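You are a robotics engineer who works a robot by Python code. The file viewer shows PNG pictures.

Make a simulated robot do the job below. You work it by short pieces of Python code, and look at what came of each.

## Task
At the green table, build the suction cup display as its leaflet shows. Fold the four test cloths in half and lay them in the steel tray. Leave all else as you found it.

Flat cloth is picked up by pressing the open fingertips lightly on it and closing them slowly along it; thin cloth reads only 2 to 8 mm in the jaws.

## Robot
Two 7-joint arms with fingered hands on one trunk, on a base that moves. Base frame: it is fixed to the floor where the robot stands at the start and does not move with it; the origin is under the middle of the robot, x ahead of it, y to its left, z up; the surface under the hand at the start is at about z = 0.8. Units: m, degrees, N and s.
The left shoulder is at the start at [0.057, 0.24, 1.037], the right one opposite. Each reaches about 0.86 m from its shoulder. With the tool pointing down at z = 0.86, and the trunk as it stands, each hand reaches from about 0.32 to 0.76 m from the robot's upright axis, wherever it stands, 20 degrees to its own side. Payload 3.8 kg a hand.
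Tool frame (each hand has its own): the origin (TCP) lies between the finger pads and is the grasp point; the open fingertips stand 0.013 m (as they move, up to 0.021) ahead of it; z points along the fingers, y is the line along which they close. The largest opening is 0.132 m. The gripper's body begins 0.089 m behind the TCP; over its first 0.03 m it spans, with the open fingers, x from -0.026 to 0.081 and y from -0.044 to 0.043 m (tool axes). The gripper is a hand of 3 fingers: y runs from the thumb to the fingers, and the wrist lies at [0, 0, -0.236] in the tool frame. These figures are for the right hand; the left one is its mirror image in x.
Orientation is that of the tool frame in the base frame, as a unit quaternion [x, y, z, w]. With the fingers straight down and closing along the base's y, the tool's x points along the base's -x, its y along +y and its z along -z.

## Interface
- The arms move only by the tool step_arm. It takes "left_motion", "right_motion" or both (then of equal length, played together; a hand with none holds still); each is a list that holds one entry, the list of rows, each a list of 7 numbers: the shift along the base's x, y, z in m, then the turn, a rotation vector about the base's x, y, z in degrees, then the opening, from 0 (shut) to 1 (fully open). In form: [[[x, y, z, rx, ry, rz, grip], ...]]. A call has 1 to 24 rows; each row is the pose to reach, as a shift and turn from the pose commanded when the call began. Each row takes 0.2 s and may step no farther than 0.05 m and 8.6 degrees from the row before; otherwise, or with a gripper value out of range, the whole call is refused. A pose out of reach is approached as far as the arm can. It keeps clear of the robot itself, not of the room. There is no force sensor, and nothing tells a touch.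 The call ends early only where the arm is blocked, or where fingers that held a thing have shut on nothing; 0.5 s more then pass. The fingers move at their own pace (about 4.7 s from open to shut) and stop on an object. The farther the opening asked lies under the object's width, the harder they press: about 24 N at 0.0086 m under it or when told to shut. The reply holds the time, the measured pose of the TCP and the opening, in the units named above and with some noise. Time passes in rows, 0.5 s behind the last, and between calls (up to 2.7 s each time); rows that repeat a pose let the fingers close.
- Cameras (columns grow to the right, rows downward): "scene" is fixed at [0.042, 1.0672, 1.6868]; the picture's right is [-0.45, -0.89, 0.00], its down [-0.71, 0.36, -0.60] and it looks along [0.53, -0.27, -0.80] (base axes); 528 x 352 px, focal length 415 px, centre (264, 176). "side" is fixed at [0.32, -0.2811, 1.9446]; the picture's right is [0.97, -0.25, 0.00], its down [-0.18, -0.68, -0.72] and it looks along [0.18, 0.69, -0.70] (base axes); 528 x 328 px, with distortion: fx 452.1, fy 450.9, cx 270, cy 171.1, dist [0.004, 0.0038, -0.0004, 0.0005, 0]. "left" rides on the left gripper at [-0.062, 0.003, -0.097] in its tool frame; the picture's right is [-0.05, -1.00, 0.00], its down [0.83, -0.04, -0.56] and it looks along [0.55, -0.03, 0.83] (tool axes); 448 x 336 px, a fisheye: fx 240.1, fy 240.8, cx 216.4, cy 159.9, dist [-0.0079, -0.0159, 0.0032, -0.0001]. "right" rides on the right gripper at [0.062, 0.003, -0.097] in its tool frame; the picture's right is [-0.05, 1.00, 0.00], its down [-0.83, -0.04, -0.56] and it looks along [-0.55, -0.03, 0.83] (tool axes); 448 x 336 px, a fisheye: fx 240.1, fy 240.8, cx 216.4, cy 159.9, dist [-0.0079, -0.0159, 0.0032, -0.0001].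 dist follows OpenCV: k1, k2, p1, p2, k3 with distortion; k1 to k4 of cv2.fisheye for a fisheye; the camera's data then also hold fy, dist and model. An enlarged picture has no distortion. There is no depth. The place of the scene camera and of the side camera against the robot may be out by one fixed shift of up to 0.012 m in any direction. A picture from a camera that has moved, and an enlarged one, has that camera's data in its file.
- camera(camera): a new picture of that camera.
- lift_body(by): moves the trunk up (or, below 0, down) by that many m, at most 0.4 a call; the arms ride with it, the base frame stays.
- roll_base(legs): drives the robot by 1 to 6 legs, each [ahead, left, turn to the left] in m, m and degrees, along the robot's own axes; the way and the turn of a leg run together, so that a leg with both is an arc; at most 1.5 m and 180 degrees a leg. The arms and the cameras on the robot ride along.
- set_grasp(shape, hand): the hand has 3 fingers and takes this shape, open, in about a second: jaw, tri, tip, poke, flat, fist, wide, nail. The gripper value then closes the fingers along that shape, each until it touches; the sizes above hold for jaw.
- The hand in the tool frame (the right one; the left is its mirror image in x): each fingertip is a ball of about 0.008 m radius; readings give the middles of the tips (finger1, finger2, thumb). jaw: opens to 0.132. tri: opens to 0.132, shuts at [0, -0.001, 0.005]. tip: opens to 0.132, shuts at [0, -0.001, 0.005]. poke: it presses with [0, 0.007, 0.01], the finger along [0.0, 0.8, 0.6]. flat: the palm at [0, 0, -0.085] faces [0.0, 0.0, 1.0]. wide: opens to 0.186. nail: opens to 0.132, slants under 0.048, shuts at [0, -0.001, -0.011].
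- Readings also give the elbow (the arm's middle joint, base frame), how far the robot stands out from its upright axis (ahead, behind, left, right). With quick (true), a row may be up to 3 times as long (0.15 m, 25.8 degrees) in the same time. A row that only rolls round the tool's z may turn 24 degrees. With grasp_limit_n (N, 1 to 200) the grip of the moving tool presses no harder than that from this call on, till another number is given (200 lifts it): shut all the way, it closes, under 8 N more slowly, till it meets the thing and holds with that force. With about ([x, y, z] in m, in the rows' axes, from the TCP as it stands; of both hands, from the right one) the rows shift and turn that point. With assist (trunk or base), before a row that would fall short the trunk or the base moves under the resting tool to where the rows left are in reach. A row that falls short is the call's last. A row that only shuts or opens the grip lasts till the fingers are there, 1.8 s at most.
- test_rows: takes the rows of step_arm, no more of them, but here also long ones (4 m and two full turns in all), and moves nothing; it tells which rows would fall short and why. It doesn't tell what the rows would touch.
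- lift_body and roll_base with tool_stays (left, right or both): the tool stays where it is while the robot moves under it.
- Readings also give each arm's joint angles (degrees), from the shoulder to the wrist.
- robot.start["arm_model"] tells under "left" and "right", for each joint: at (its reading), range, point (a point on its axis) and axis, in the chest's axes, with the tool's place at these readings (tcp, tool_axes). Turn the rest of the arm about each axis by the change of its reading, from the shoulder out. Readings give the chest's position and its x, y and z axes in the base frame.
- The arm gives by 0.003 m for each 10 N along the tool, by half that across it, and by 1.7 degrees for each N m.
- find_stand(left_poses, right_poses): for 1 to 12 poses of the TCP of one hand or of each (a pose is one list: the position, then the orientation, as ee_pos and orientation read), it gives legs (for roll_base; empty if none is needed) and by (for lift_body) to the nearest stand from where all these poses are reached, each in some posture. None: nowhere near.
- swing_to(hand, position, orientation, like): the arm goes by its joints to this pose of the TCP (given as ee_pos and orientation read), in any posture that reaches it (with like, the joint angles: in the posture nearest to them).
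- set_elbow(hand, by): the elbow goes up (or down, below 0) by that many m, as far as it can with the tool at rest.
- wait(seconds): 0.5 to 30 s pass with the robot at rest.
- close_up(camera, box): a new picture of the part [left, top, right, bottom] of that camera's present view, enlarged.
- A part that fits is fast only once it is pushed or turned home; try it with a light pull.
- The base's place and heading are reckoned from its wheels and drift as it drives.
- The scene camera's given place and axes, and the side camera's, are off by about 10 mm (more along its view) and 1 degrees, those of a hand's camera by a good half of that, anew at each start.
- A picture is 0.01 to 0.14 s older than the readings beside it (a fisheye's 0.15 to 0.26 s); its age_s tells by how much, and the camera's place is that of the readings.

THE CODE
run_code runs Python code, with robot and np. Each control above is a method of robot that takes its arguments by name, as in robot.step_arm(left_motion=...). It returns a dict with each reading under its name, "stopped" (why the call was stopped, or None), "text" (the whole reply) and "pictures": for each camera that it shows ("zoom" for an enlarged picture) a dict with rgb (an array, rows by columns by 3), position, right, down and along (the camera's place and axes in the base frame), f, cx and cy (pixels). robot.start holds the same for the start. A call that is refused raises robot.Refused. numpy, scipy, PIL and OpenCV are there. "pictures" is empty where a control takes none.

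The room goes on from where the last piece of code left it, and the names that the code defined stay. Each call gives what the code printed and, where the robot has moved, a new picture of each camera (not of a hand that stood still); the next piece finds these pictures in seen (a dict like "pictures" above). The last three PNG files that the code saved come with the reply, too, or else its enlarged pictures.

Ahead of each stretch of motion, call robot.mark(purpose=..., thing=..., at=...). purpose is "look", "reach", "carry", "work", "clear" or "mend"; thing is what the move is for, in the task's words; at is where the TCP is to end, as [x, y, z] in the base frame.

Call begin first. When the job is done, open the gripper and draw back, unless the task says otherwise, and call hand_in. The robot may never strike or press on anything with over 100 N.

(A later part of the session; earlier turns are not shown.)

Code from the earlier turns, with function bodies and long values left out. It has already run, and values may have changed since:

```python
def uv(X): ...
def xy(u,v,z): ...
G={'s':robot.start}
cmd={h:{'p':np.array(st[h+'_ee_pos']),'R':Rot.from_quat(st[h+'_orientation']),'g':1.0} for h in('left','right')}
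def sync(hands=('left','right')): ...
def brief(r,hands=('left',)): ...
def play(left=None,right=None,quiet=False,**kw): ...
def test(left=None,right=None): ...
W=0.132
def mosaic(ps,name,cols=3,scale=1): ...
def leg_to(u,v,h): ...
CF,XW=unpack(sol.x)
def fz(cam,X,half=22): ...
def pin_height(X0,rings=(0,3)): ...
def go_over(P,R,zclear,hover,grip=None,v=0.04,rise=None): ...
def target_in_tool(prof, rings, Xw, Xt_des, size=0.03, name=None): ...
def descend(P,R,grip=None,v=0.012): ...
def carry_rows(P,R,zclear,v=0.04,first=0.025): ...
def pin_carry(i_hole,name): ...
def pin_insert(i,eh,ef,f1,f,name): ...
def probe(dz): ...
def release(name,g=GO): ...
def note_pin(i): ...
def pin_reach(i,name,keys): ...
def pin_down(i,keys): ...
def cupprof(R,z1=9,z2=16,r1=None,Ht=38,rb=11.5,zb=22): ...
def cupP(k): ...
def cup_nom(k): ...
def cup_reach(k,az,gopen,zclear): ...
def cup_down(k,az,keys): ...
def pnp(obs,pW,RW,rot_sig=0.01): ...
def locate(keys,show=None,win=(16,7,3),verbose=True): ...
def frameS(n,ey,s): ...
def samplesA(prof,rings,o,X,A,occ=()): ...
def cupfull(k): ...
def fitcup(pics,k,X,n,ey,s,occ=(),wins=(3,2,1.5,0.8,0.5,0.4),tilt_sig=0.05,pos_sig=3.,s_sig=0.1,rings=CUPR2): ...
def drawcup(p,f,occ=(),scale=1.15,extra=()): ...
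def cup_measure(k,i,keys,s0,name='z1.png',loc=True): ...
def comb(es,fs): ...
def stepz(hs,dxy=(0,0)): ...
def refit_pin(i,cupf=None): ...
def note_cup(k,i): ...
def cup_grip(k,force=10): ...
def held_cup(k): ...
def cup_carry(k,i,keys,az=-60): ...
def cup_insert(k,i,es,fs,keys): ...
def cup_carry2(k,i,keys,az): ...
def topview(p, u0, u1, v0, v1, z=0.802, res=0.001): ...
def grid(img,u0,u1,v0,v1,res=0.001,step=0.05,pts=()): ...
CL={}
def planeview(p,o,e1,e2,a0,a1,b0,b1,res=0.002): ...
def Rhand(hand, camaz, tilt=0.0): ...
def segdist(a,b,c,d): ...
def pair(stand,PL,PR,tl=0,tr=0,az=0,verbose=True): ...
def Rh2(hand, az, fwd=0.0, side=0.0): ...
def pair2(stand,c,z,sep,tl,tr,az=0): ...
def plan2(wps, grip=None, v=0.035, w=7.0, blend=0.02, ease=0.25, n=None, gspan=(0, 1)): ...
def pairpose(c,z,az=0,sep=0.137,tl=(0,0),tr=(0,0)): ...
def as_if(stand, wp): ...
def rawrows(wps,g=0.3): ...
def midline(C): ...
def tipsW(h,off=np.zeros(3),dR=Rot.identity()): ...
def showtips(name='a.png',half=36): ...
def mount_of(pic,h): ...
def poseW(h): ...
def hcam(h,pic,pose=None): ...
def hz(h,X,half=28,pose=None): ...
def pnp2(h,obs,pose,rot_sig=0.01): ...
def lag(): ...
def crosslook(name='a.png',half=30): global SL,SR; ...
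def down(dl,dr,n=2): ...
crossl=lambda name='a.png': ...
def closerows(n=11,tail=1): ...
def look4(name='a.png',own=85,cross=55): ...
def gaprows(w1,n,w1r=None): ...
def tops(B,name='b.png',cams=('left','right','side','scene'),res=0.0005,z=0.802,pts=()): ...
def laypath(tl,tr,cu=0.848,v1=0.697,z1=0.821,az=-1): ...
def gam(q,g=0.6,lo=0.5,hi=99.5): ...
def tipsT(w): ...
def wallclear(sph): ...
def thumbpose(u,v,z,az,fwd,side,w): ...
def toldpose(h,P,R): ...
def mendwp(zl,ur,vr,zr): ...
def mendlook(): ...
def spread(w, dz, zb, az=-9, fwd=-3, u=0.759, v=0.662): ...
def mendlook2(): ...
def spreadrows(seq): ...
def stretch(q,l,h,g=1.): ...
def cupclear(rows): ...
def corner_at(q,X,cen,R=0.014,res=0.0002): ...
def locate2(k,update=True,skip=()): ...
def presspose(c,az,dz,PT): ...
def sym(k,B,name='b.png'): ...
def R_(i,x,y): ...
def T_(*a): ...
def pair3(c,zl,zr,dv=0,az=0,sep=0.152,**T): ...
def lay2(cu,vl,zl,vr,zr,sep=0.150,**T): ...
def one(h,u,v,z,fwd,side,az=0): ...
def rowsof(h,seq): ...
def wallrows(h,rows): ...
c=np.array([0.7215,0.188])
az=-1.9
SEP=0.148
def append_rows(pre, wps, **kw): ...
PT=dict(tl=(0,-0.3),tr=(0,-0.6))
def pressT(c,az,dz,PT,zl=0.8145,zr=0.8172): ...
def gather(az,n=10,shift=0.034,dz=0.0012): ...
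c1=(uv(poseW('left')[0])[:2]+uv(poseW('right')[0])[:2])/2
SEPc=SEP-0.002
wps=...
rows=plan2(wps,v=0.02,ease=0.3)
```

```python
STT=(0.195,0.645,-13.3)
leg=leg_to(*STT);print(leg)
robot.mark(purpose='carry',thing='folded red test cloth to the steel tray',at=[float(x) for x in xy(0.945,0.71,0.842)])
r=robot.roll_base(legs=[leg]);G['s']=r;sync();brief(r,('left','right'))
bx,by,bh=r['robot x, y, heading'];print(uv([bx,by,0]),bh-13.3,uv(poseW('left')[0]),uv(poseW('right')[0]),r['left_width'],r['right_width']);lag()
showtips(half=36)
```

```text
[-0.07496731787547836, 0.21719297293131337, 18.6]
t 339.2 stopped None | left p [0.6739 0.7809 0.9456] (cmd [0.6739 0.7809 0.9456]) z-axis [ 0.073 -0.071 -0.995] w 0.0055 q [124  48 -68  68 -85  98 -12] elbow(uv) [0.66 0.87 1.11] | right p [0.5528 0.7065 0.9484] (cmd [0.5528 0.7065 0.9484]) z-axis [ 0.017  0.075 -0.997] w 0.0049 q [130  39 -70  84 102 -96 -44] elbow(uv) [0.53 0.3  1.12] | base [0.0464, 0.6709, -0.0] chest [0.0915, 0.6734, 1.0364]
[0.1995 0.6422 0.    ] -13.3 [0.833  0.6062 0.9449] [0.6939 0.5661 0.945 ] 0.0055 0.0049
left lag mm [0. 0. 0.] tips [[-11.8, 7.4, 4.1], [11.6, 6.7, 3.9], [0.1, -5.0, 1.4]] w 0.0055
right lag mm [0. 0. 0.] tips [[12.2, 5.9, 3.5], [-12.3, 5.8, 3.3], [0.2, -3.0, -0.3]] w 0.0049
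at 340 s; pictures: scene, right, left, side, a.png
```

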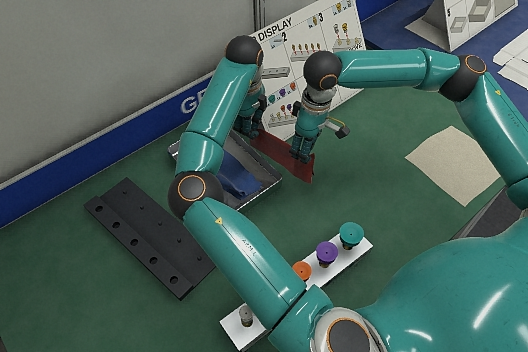

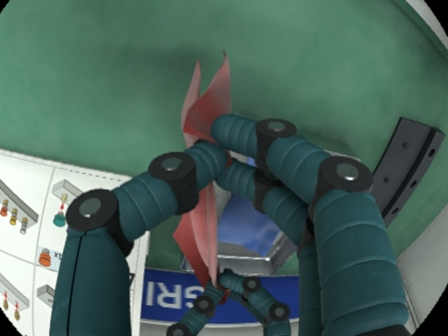

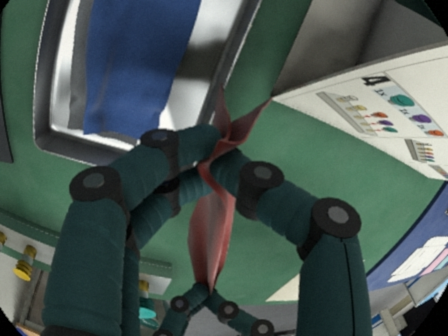

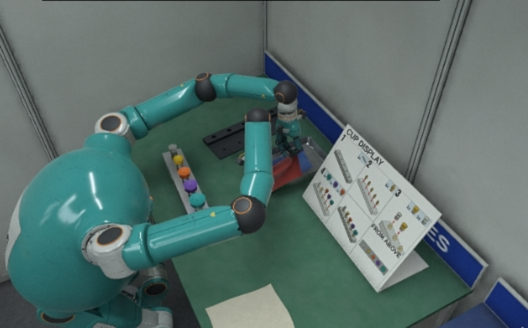

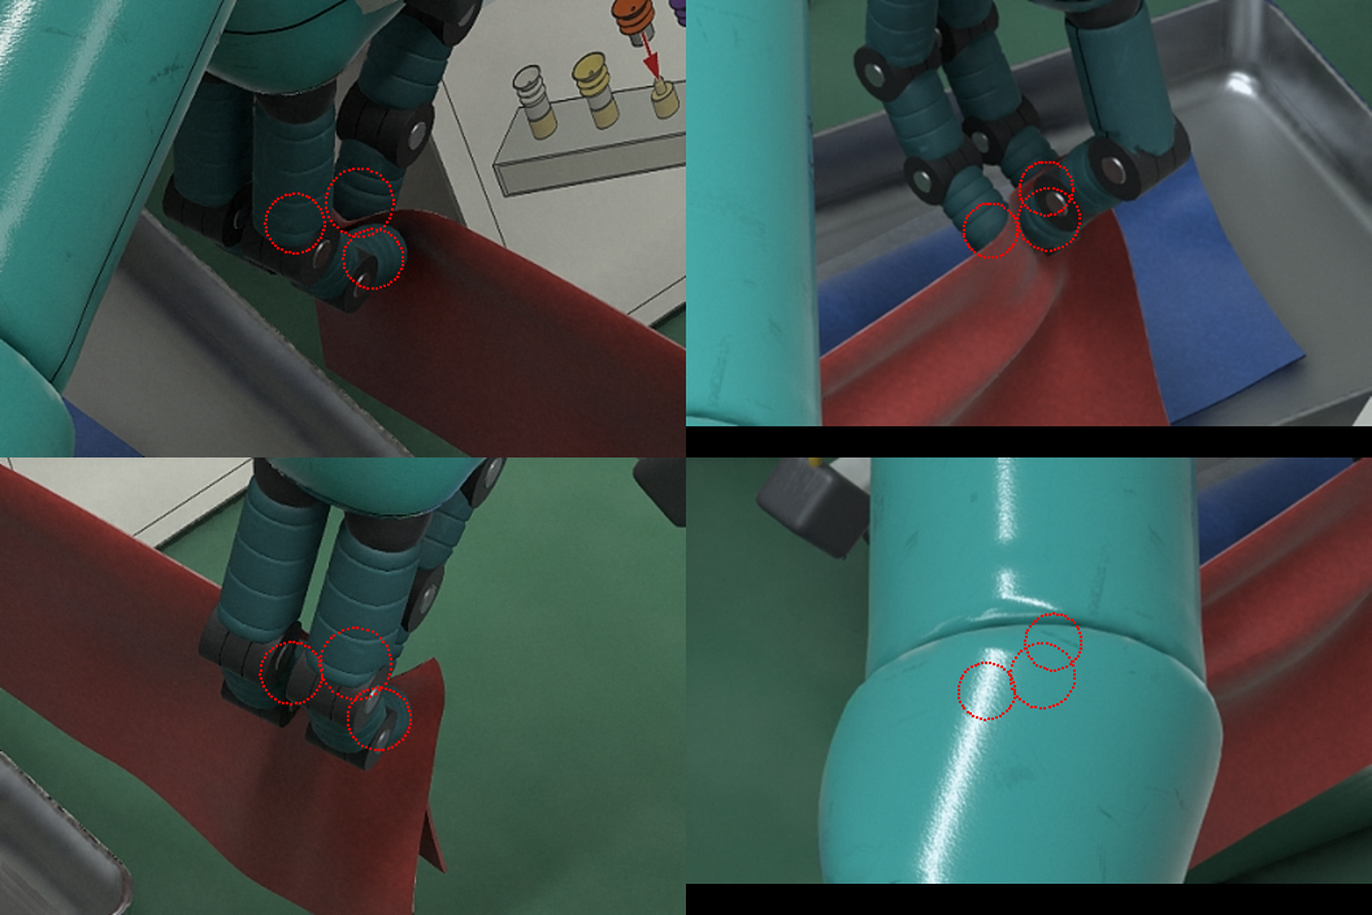

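```python
SEPc=0.145;cu=0.872;TY=dict(tl=(8,11),tr=(8,-8))
def Lp(cu_,v,z,az=0,dvl=0,T=None): 
    a=pairpose((cu_,v+dvl),z,az,SEPc,**(T or TY));b=pairpose((cu_,v),z,az,SEPc,**(T or TY));return a[:2]+b[2:]
path=[Lp(0.82,0.622,0.943,6,0,dict(tl=(6,10),tr=(6,-6))),Lp(cu-0.006,0.632,0.928,0,0.004),Lp(cu,0.640,0.897,0,0.005),Lp(cu,0.660,0.876,0,0.005),Lp(cu,0.687,0.855,0,0.003),Lp(cu,0.711,0.843,0,0.0)]
rows=plan2(path,v=0.016,ease=0.15,blend=0.015)
print(len(rows['left']),wallrows('left',rows['left']),wallrows('right',rows['right']))
if test(**rows):
    r=play(**rows);lag();look4(own=130,cross=90)
    mosaic([fz('side',xy(0.86,0.67,0.82),55),fz('scene',xy(0.86,0.67,0.82),55)],'b.png',2,1.4)
```

```text
18 [92.8, 93.1, 93.8, 94.9, 96.1, 95.8, 93.0, 89.4, 83.8, 73.6, 65.0, 55.8, 49.4, 44.8, 38.6, 26.0, 18.4, 15.8] [92.7, 91.8, 91.1, 91.2, 90.6, 88.6, 86.0, 84.7, 79.9, 69.7, 60.8, 54.2, 51.8, 47.5, 44.9, 35.3, 26.4, 23.5]
t 345.2 stopped None | left p [0.7576 0.9109 0.8431] (cmd [0.758  0.9095 0.8435]) z-axis [ 0.169 -0.147 -0.975] w 0.0055 q [111  53 -67  52 -88  82 -53] elbow(uv) [0.66 0.91 1.05] | right p [0.6221 0.8744 0.8471] (cmd [0.622  0.8728 0.8465]) z-axis [ 0.105  0.165 -0.981] w 0.0046 q [128   5 -74  38  92 -81 -43] elbow(uv) [0.55 0.48 1.06] | base [0.0463, 0.6712, 0.1] chest [0.0908, 0.6745, 1.038]
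left lag mm [-0.11  1.46 -0.4 ] tips [[-11.8, 7.4, 4.1], [11.6, 6.7, 3.9], [0.1, -5.0, 1.4]] w 0.0055
right lag mm [0.49 1.55 0.58] tips [[12.0, 6.0, 3.7], [-12.3, 5.8, 3.3], [0.2, -3.0, -0.3]] w 0.0046
at 346 s; pictures: scene, right, left, side, a.png, b.png
```

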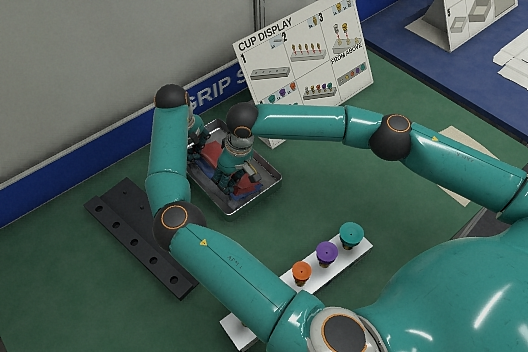

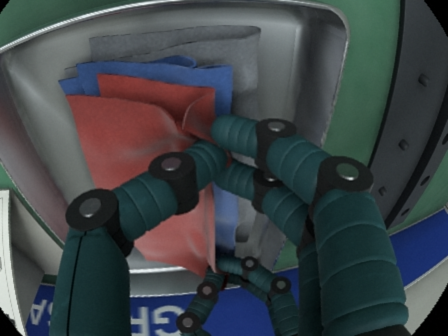

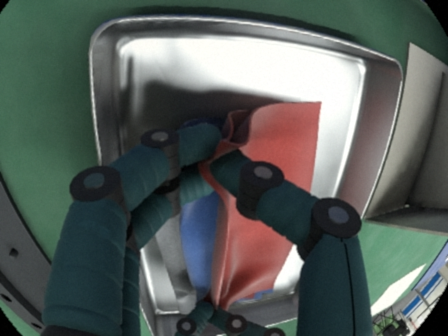

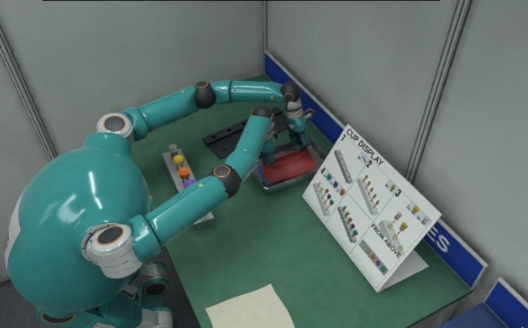

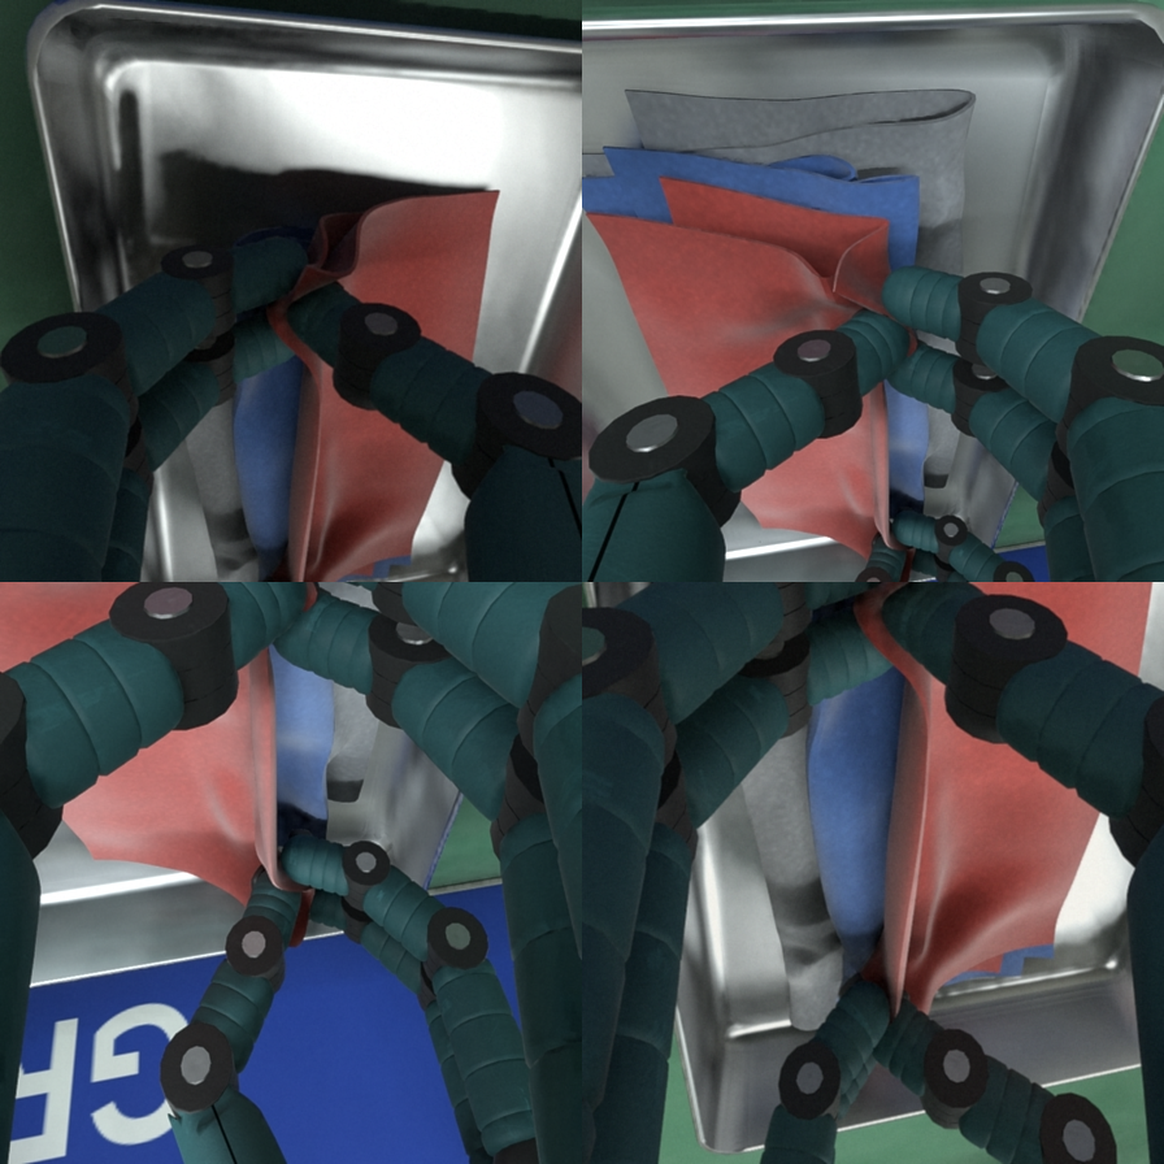

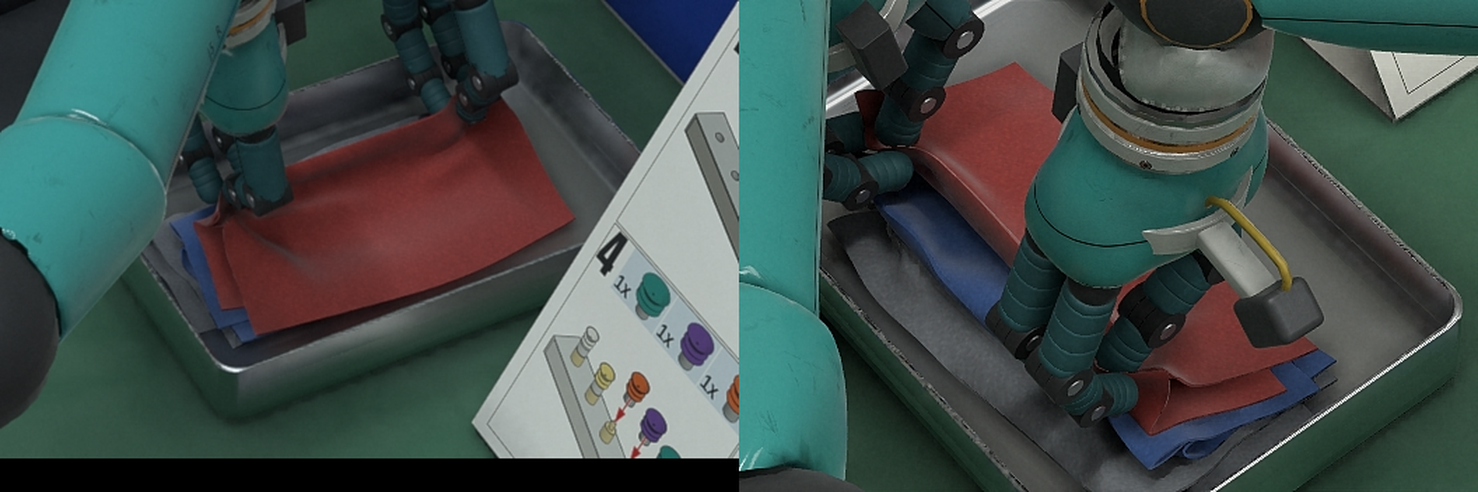

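```python
ul,ur=cu+SEPc/2,cu-SEPc/2
sl=[(ul,0.716,0.8415,8,8,0),(ul,0.721,0.8405,8,5,0),(ul,0.723,0.840,8,3,0),(ul,0.723,0.841,8,2,0.005),(ul,0.7235,0.843,8,2,0.0105),(ul,0.725,0.847,8,2,0.016),(ul,0.728,0.853,8,3,0.021),(ul,0.731,0.862,8,4,0.026)]
sr=[(ur,0.716,0.8415,9,-9,0),(ur,0.722,0.8395,10,-10,0),(ur,0.725,0.8385,10.5,-11,0),(ur,0.726,0.839,11,-12,0.005),(ur,0.727,0.841,11,-12.5,0.0105),(ur,0.729,0.845,11.5,-13,0.016),(ur,0.732,0.851,12,-13.5,0.021),(ur,0.735,0.860,12,-14,0.026)]
pre={'left':rowsof('left',sl),'right':rowsof('right',sr)}
w1=one('left',ul-0.004,0.726,0.89,8,6)+one('right',ur-0.004,0.728,0.888,12,-14)
w2=one('left',ul-0.03,0.69,0.93,6,9)+one('right',ur-0.035,0.68,0.93,9,-11)
rows=append_rows(pre,[w1,w2],grip=0.045/W,v=0.022,ease=0.2,blend=0.015)
print(len(rows['left']),wallrows('left',rows['left']),wallrows('right',rows['right']))
ok=test(**rows)
if ok and min(wallrows('left',rows['left'])+wallrows('right',rows['right']))>4:
    robot.mark(purpose='clear',thing='folded red test cloth in the steel tray',at=[float(x) for x in w2[0]])
    r=play(**rows);lag();tops((0.71,1.03,0.54,0.82),z=0.818)
    mosaic([gam(hz('left',xy(0.96,0.69,0.82),65),0.8),gam(hz('right',xy(0.78,0.69,0.82),75),0.8),gam(fz('scene',xy(0.79,0.69,0.82),34),0.8)],'a.png',3,1.1)
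```

```text
14 [12.4, 8.4, 7.2, 6.0, 5.1, 6.3, 7.7, 10.4, 16.9, 34.5, 49.5, 63.5, 77.2, 82.5] [18.7, 12.9, 10.3, 8.8, 8.8, 7.7, 6.7, 11.5, 19.9, 39.5, 56.3, 68.3, 74.5, 77.7]
t 348.8 stopped None | left p [0.7333 0.8829 0.931 ] (cmd [0.7337 0.8822 0.9305]) z-axis [ 0.13  -0.117 -0.985] w 0.0438 q [121  53 -67  55 -87  94 -48] elbow(uv) [0.66 0.9  1.09] | right p [0.5945 0.8357 0.9336] (cmd [0.595  0.8345 0.9336]) z-axis [ 0.112  0.221 -0.969] w 0.0435 q [132  21 -71  62  96 -85 -32] elbow(uv) [0.55 0.4  1.11] | base [0.0463, 0.6712, 0.1] chest [0.0913, 0.6743, 1.034]
left lag mm [-0.19  0.79  0.47] tips [[-11.8, 29.7, 4.6], [11.9, 31.0, 5.4], [-0.2, -30.8, 4.0]] w 0.0438
right lag mm [-0.27  1.25  0.03] tips [[11.9, 29.4, 6.1], [-12.4, 30.4, 4.5], [0.2, -31.1, 2.8]] w 0.0435
at 349 s; pictures: scene, right, left, side, b.png, a.png
```

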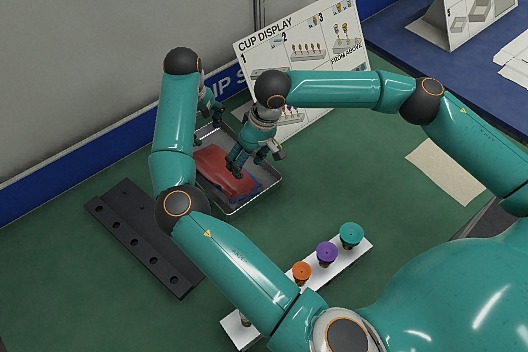

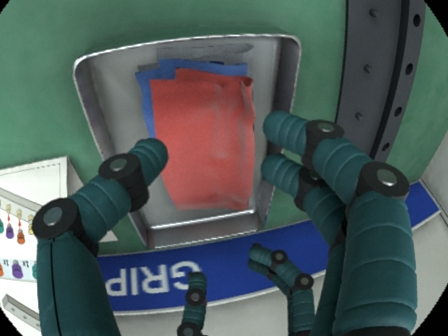

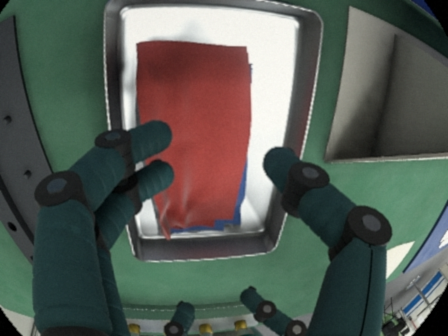

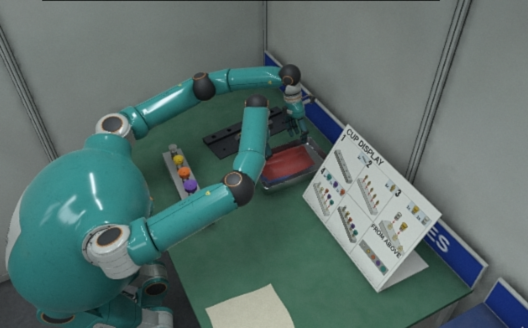

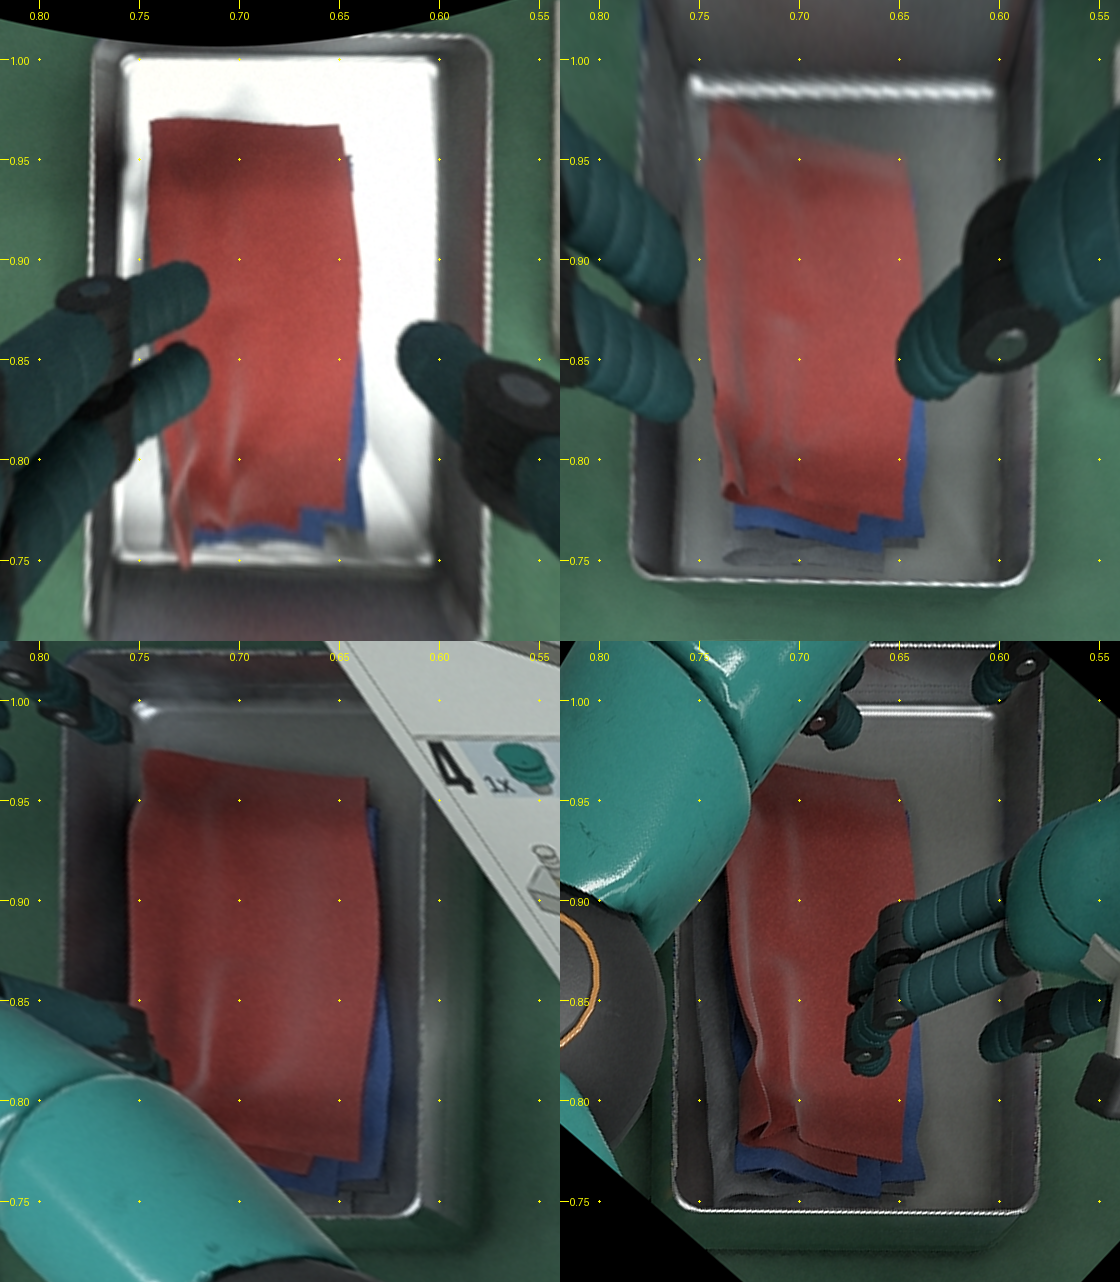

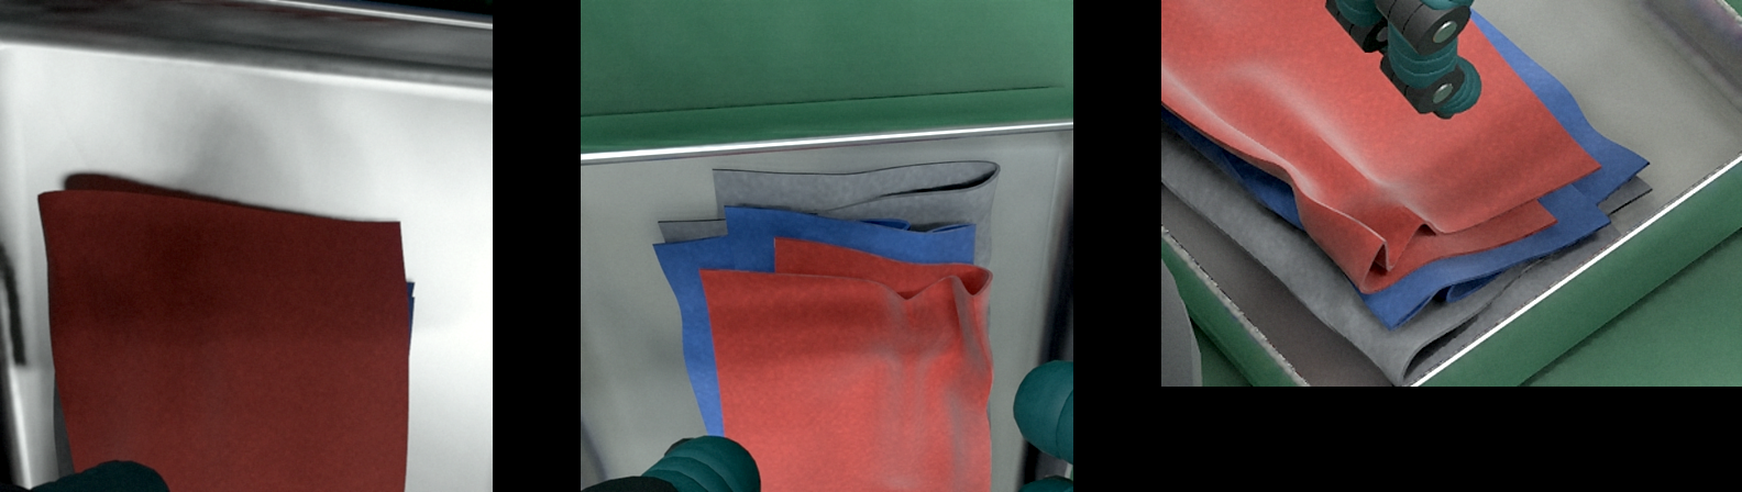

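```python
import inspect
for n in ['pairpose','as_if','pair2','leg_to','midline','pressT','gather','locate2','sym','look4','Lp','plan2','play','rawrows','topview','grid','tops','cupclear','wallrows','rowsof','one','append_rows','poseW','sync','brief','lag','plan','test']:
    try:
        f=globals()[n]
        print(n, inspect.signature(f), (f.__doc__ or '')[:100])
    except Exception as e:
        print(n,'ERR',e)
print(CL)
print(robot.camera(camera='scene')['text'][:1500])
```

```text
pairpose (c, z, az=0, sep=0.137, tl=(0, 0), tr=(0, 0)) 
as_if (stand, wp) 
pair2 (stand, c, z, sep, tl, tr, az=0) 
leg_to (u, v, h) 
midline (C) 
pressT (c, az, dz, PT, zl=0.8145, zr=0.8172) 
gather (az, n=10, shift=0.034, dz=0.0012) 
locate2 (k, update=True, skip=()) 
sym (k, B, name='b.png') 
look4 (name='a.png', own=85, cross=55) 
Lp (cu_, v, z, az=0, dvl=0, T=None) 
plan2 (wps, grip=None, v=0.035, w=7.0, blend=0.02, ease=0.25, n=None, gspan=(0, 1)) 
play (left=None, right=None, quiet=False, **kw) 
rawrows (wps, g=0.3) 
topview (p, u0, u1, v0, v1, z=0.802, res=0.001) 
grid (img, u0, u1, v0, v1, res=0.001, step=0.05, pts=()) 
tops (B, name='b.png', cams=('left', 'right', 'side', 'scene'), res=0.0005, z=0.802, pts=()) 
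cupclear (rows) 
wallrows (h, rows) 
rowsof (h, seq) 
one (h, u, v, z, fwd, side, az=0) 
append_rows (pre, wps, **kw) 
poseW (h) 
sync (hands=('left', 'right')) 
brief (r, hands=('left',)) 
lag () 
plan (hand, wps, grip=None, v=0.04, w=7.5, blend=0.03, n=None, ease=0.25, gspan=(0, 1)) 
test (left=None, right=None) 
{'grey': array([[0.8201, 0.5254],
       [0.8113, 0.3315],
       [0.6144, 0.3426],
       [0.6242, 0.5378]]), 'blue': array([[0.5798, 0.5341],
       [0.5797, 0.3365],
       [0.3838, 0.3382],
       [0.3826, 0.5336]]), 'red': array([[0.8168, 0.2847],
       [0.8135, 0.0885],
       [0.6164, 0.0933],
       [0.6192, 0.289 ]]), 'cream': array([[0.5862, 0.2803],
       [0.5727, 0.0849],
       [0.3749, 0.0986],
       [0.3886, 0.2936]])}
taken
at 349 s; pictures: none, as the robot has not moved
```

```python
import dis
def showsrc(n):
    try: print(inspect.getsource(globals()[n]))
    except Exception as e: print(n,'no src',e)
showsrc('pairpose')
r1=robot.camera(camera='scene'); r2=robot.camera(camera='side')
print(r1.keys(), r1['pictures'].keys())
from PIL import Image
ps=r1['pictures']['scene']; pd=r2['pictures']['side']
Image.fromarray(ps['rgb']).resize((1056,704),Image.LANCZOS).save('a.png')
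Image.fromarray(pd['rgb']).resize((1056,656),Image.LANCZOS).save('b.png')
```

```text
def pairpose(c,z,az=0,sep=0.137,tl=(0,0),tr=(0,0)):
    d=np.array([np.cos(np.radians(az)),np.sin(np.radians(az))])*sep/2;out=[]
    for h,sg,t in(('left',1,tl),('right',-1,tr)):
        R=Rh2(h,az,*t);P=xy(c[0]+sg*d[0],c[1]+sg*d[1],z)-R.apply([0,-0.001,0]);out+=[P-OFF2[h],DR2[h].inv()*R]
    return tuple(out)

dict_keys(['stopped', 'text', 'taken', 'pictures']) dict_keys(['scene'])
at 349 s; pictures: a.png, b.png
```

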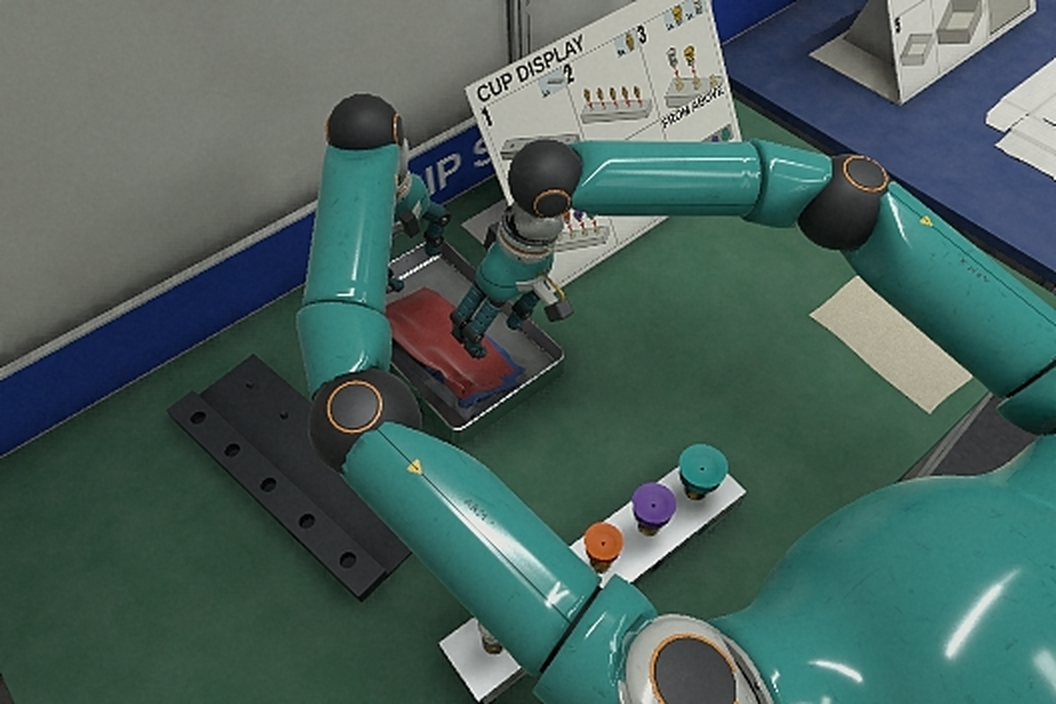

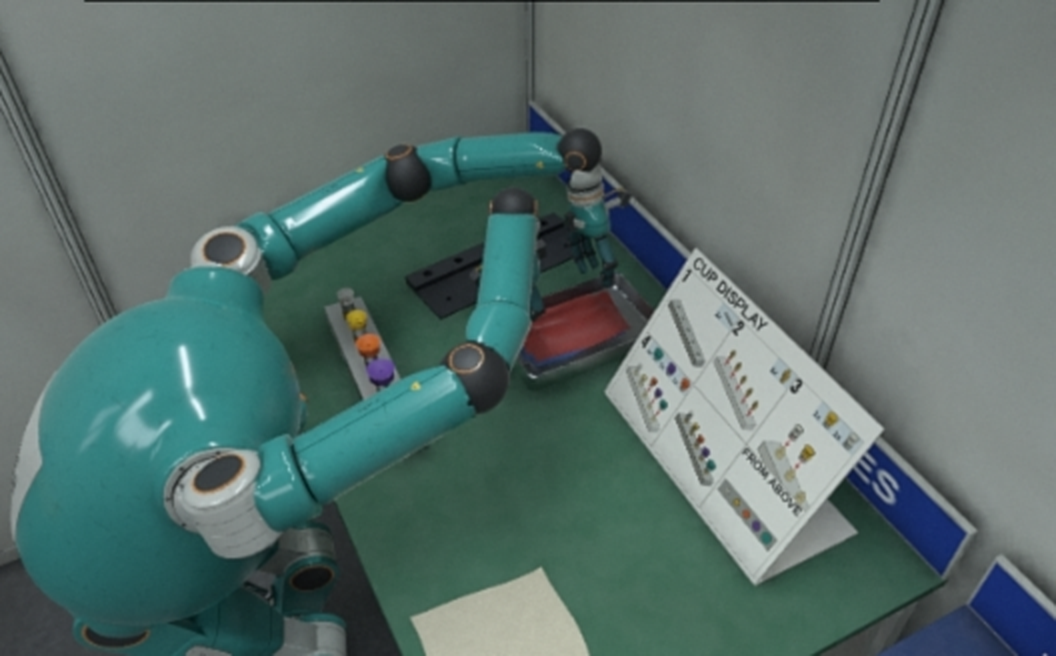

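```python
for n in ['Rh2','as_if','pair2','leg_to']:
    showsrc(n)
B=(0.34,0.62,0.04,0.34)
tops(B,'a.png',cams=('side','scene'),res=0.0005,pts=[tuple(x) for x in CL['cream']])
print(midline(CL['cream']))
```

```text
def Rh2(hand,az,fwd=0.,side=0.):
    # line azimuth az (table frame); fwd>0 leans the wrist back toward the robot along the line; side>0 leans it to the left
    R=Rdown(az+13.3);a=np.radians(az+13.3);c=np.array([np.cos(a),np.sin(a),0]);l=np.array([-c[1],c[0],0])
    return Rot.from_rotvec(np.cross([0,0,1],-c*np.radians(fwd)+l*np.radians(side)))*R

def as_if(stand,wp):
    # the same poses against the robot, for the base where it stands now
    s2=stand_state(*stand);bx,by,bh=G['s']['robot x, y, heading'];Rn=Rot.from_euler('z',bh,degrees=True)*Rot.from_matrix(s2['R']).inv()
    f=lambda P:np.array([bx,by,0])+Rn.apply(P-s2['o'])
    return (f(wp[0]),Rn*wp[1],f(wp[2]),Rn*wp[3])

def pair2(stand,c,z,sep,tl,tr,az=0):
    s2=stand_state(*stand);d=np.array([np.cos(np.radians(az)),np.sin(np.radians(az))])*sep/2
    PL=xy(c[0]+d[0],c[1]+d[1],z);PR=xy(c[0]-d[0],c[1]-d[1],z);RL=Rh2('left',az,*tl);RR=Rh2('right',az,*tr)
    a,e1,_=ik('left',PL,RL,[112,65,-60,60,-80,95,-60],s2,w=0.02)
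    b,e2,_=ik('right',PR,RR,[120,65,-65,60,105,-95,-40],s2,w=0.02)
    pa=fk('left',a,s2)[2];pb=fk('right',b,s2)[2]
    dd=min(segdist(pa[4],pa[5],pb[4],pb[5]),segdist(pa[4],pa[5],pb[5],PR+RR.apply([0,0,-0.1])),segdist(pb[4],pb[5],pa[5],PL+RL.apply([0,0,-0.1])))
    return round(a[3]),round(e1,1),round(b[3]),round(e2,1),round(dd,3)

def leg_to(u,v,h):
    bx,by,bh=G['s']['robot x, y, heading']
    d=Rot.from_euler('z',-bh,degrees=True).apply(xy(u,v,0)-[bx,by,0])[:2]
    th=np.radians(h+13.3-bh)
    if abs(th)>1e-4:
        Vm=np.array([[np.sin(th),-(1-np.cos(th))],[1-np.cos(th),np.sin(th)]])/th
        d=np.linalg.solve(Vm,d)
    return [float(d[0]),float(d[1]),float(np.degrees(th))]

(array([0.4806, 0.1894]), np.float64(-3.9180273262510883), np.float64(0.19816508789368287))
at 349 s; pictures: a.png
```

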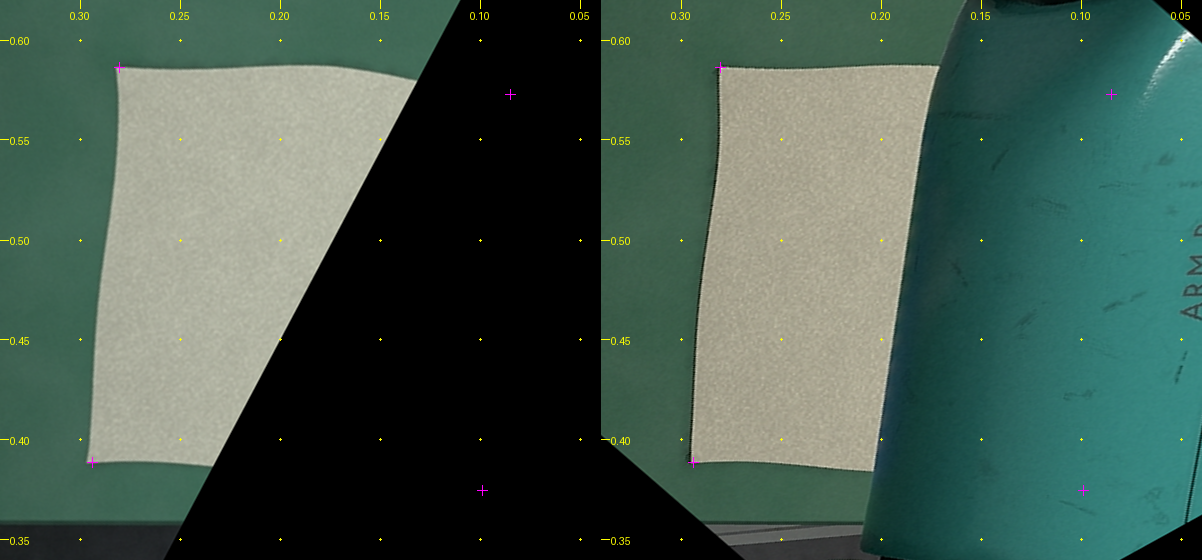

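```python
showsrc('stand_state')
c=np.array([0.4855,0.1894]);az=-3.9
for st in [(0.04,0.33,-13.3),(0.04,0.38,-13.3),(0.04,0.42,-13.3),(0.04,0.33,-20),(0.04,0.38,-20),(0.04,0.42,-20),(0.04,0.38,-27),(0.04,0.42,-27),(0.04,0.42,-32),(0.0,0.33,-13.3),(0.0,0.28,-13.3),(-0.03,0.30,-13.3),(-0.03,0.36,-13.3),(0.0,0.38,-13.3),(0.0,0.38,-20)]:
    print(st,pair2(st,c,0.815,0.148,(0,-0.3),(0,-0.6),az),pair2(st,c,0.945,0.148,(0,-0.3),(0,-0.6),az))
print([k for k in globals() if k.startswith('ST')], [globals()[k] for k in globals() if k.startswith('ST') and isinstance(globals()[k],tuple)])
```

```text
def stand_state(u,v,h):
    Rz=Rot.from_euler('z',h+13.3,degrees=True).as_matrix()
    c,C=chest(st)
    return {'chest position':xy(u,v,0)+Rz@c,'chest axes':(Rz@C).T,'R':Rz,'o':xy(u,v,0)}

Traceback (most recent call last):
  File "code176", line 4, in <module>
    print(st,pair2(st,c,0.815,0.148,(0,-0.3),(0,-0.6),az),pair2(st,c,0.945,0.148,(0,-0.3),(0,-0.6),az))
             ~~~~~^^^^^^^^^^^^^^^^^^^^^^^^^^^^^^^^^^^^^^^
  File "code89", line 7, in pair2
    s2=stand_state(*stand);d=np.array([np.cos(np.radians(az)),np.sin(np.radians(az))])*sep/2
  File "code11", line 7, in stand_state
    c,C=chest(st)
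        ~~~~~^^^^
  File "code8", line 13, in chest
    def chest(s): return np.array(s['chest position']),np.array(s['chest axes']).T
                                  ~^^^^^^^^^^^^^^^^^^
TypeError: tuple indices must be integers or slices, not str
at 349 s; pictures: none, as the robot has not moved
```

```python
st=robot.start
print(st['chest position'],st['chest axes'],st['robot x, y, heading'])
for s_ in [(0.04,0.33,-13.3),(0.04,0.38,-13.3),(0.04,0.42,-13.3),(0.04,0.33,-20),(0.04,0.38,-20),(0.04,0.42,-20),(0.04,0.38,-27),(0.04,0.42,-27),(0.04,0.42,-32),(0.0,0.33,-13.3),(0.0,0.28,-13.3),(-0.03,0.30,-13.3),(-0.03,0.36,-13.3),(0.0,0.38,-13.3),(0.0,0.38,-20)]:
    print(s_,pair2(s_,c,0.815,0.148,(0,-0.3),(0,-0.6),az),pair2(s_,c,0.945,0.148,(0,-0.3),(0,-0.6),az))
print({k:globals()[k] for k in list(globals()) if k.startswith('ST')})
```

```text
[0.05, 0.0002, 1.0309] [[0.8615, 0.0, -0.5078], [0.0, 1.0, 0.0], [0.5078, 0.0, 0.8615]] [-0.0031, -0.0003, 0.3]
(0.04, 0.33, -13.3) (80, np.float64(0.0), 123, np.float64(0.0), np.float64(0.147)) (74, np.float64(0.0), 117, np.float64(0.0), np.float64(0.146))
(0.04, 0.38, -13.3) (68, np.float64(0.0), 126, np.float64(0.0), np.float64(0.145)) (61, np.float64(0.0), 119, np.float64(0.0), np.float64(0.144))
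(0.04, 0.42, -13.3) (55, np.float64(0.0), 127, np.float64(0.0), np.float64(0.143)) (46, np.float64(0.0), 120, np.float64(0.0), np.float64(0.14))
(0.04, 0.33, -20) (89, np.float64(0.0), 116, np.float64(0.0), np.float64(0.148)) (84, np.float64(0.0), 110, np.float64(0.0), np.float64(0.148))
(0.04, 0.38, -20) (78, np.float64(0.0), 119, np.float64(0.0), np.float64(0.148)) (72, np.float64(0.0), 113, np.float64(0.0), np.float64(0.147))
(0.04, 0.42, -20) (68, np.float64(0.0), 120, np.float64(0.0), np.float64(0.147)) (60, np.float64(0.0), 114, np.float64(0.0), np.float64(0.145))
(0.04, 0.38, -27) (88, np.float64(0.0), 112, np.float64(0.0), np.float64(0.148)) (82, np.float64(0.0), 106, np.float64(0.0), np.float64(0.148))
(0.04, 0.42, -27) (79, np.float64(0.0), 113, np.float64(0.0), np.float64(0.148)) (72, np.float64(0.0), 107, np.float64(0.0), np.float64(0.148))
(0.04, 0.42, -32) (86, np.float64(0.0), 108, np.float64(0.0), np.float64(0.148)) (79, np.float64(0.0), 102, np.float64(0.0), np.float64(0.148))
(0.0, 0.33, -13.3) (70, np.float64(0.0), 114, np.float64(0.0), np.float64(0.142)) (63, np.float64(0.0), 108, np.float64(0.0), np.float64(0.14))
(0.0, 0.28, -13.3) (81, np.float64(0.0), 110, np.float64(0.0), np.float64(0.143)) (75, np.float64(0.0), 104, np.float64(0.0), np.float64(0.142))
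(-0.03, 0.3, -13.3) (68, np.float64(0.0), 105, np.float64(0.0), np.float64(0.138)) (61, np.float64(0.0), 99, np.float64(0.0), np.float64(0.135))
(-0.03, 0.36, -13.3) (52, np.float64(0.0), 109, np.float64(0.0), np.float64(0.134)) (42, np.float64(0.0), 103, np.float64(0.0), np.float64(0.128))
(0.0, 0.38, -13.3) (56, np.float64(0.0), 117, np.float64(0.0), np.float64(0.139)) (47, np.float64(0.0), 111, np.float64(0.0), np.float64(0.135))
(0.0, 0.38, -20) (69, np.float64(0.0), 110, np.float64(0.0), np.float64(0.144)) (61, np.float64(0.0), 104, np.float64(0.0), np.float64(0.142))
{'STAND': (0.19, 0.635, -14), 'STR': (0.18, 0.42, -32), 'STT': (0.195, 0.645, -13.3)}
at 349 s; pictures: none, as the robot has not moved
```

```python
SEP=0.148; G0=0.052/W; PT=dict(tl=(0,-0.3),tr=(0,-0.6))
STC=(0.04,0.36,-17)
c=np.array([0.4855,0.1894]);az=-3.9
print(pair2(STC,c,0.815,0.148,(0,-0.3),(0,-0.6),az),pair2(STC,c,0.945,0.148,(0,-0.3),(0,-0.6),az))
wp=as_if(STC,pairpose(c,0.93,az,SEP,tl=(2,4),tr=(3,-3)))
print(uv(wp[0]).round(3),uv(wp[2]).round(3))
mid=pairpose((0.73,0.625),0.94,0,SEP,tl=(4,7),tr=(6,-7))
rows=plan2([mid,wp],grip=G0,v=0.04,blend=0.05)
print(len(rows['left']),test(**rows),cupclear(rows))
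for h in rows: print(h,[tuple(uv(cmd[h]['p']+x[:3]).round(3).tolist()) for x in rows[h]])
print(leg_to(*STC))
for k in('white','teal'): print(k,uv(XW['r_'+k]).round(3))
```

```text
(79, np.float64(0.0), 121, np.float64(0.0), np.float64(0.147)) (73, np.float64(0.0), 115, np.float64(0.0), np.float64(0.146))
[0.732 0.502 0.931] [0.588 0.498 0.933]
10 True [np.float64(0.192), np.float64(0.07)]
left [(0.911, 0.686, 0.931), (0.892, 0.675, 0.933), (0.863, 0.658, 0.935), (0.832, 0.639, 0.938), (0.805, 0.615, 0.939), (0.783, 0.586, 0.937), (0.764, 0.556, 0.935), (0.747, 0.526, 0.933), (0.736, 0.508, 0.931), (0.732, 0.502, 0.931)]
right [(0.765, 0.672, 0.934), (0.747, 0.663, 0.936), (0.718, 0.648, 0.938), (0.688, 0.632, 0.941), (0.661, 0.61, 0.942), (0.639, 0.582, 0.94), (0.621, 0.551, 0.938), (0.603, 0.522, 0.935), (0.592, 0.504, 0.934), (0.588, 0.498, 0.933)]
[-0.08037169969420939, -0.3143904117247325, -3.8]
white [0.515 0.889 0.89 ]
teal [0.499 0.61  0.894]
at 349 s; pictures: scene, side
```

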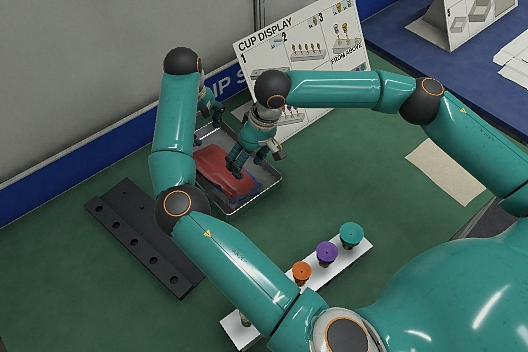

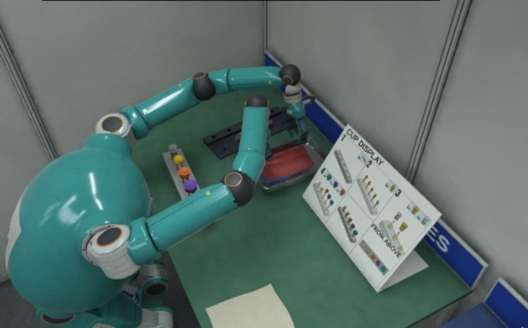

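```python
robot.mark(purpose='reach',thing='cream test cloth',at=[float(x) for x in xy(c[0],c[1],0.815)])
play(**rows)
r=robot.roll_base(legs=[leg_to(*STC)]);G['s']=r;sync();brief(r,('left','right'))
print([uv(poseW(h)[0]).round(4) for h in('left','right')])
```

```text
t 351.2 stopped None | left p [0.5963 0.6572 0.9303] (cmd [0.5968 0.6565 0.9306]) z-axis [ 0.043 -0.055 -0.998] w 0.0505 q [126  37 -68  77 -84  98  -8] elbow(uv) [0.66 0.8  1.1 ] | right p [0.4576 0.621  0.9337] (cmd [0.458  0.6197 0.9334]) z-axis [ 0.045  0.064 -0.997] w 0.0510 q [126  58 -67 118 106 -93 -13] elbow(uv) [0.48 0.2  1.13] | base [0.0463, 0.6713, 0.1] chest [0.0911, 0.6745, 1.0365]
t 354.6 stopped None | left p [0.5032 0.3027 0.9305] (cmd [0.5032 0.3027 0.9305]) z-axis [ 0.037 -0.059 -0.998] w 0.0508 q [126  37 -68  77 -84  98  -8] elbow(uv) [0.51 0.48 1.1 ] | right p [0.3623 0.2767 0.9337] (cmd [0.3623 0.2767 0.9337]) z-axis [ 0.047  0.06  -0.997] w 0.0510 q [126  58 -67 118 106 -93 -13] elbow(uv) [ 0.29 -0.1   1.13] | base [-0.0508, 0.3587, -4.0] chest [0.0003, 0.3572, 1.0365]
[array([0.5569, 0.1801, 0.9298]), array([0.4096, 0.1916, 0.9303])]
at 355 s; pictures: scene, right, left, side
```

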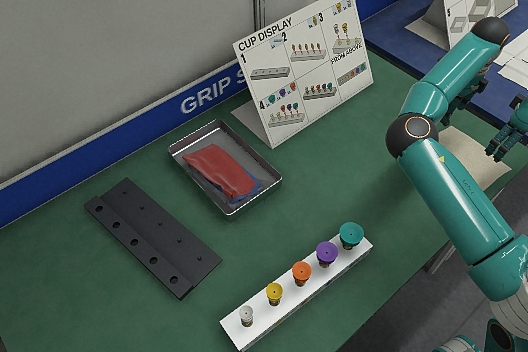

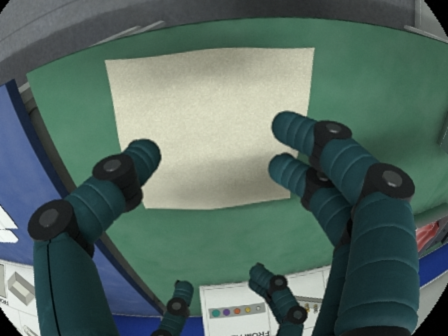

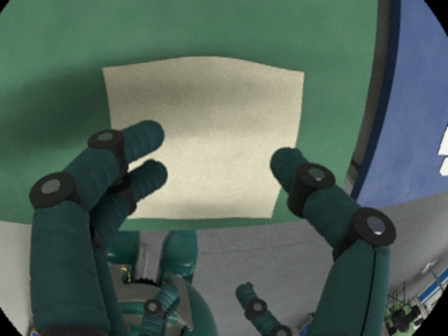

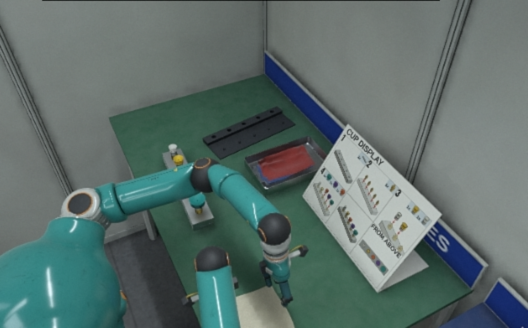

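```python
SL=seen['left'];SR=seen['right']
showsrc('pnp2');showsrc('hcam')
B=(0.36,0.61,0.06,0.32)
tops(B,'a.png',cams=('left','right'),res=0.0004,pts=[tuple(x) for x in CL['cream']])
locate2('cream',update=False,skip=(('right',0),))
```

```text
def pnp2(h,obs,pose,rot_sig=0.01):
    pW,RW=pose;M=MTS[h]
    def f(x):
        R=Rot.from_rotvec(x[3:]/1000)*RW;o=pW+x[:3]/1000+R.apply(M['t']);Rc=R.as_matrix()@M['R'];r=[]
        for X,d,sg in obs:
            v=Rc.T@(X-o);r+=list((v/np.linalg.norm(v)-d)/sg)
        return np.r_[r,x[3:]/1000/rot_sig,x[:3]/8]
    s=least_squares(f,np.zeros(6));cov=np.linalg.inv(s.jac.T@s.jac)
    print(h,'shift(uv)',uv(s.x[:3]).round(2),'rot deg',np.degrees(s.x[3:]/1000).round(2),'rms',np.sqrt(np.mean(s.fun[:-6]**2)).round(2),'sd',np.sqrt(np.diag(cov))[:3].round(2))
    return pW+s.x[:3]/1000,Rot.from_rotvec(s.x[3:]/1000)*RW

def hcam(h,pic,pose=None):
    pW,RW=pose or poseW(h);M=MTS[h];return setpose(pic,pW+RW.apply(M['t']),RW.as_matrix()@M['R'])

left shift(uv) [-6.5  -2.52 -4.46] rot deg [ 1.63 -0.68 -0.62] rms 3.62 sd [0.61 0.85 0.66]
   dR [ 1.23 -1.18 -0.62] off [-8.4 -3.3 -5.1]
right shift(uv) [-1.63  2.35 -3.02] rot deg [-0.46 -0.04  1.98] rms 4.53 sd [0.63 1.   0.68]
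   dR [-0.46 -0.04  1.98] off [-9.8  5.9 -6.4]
at 355 s; pictures: a.png, b.png
```

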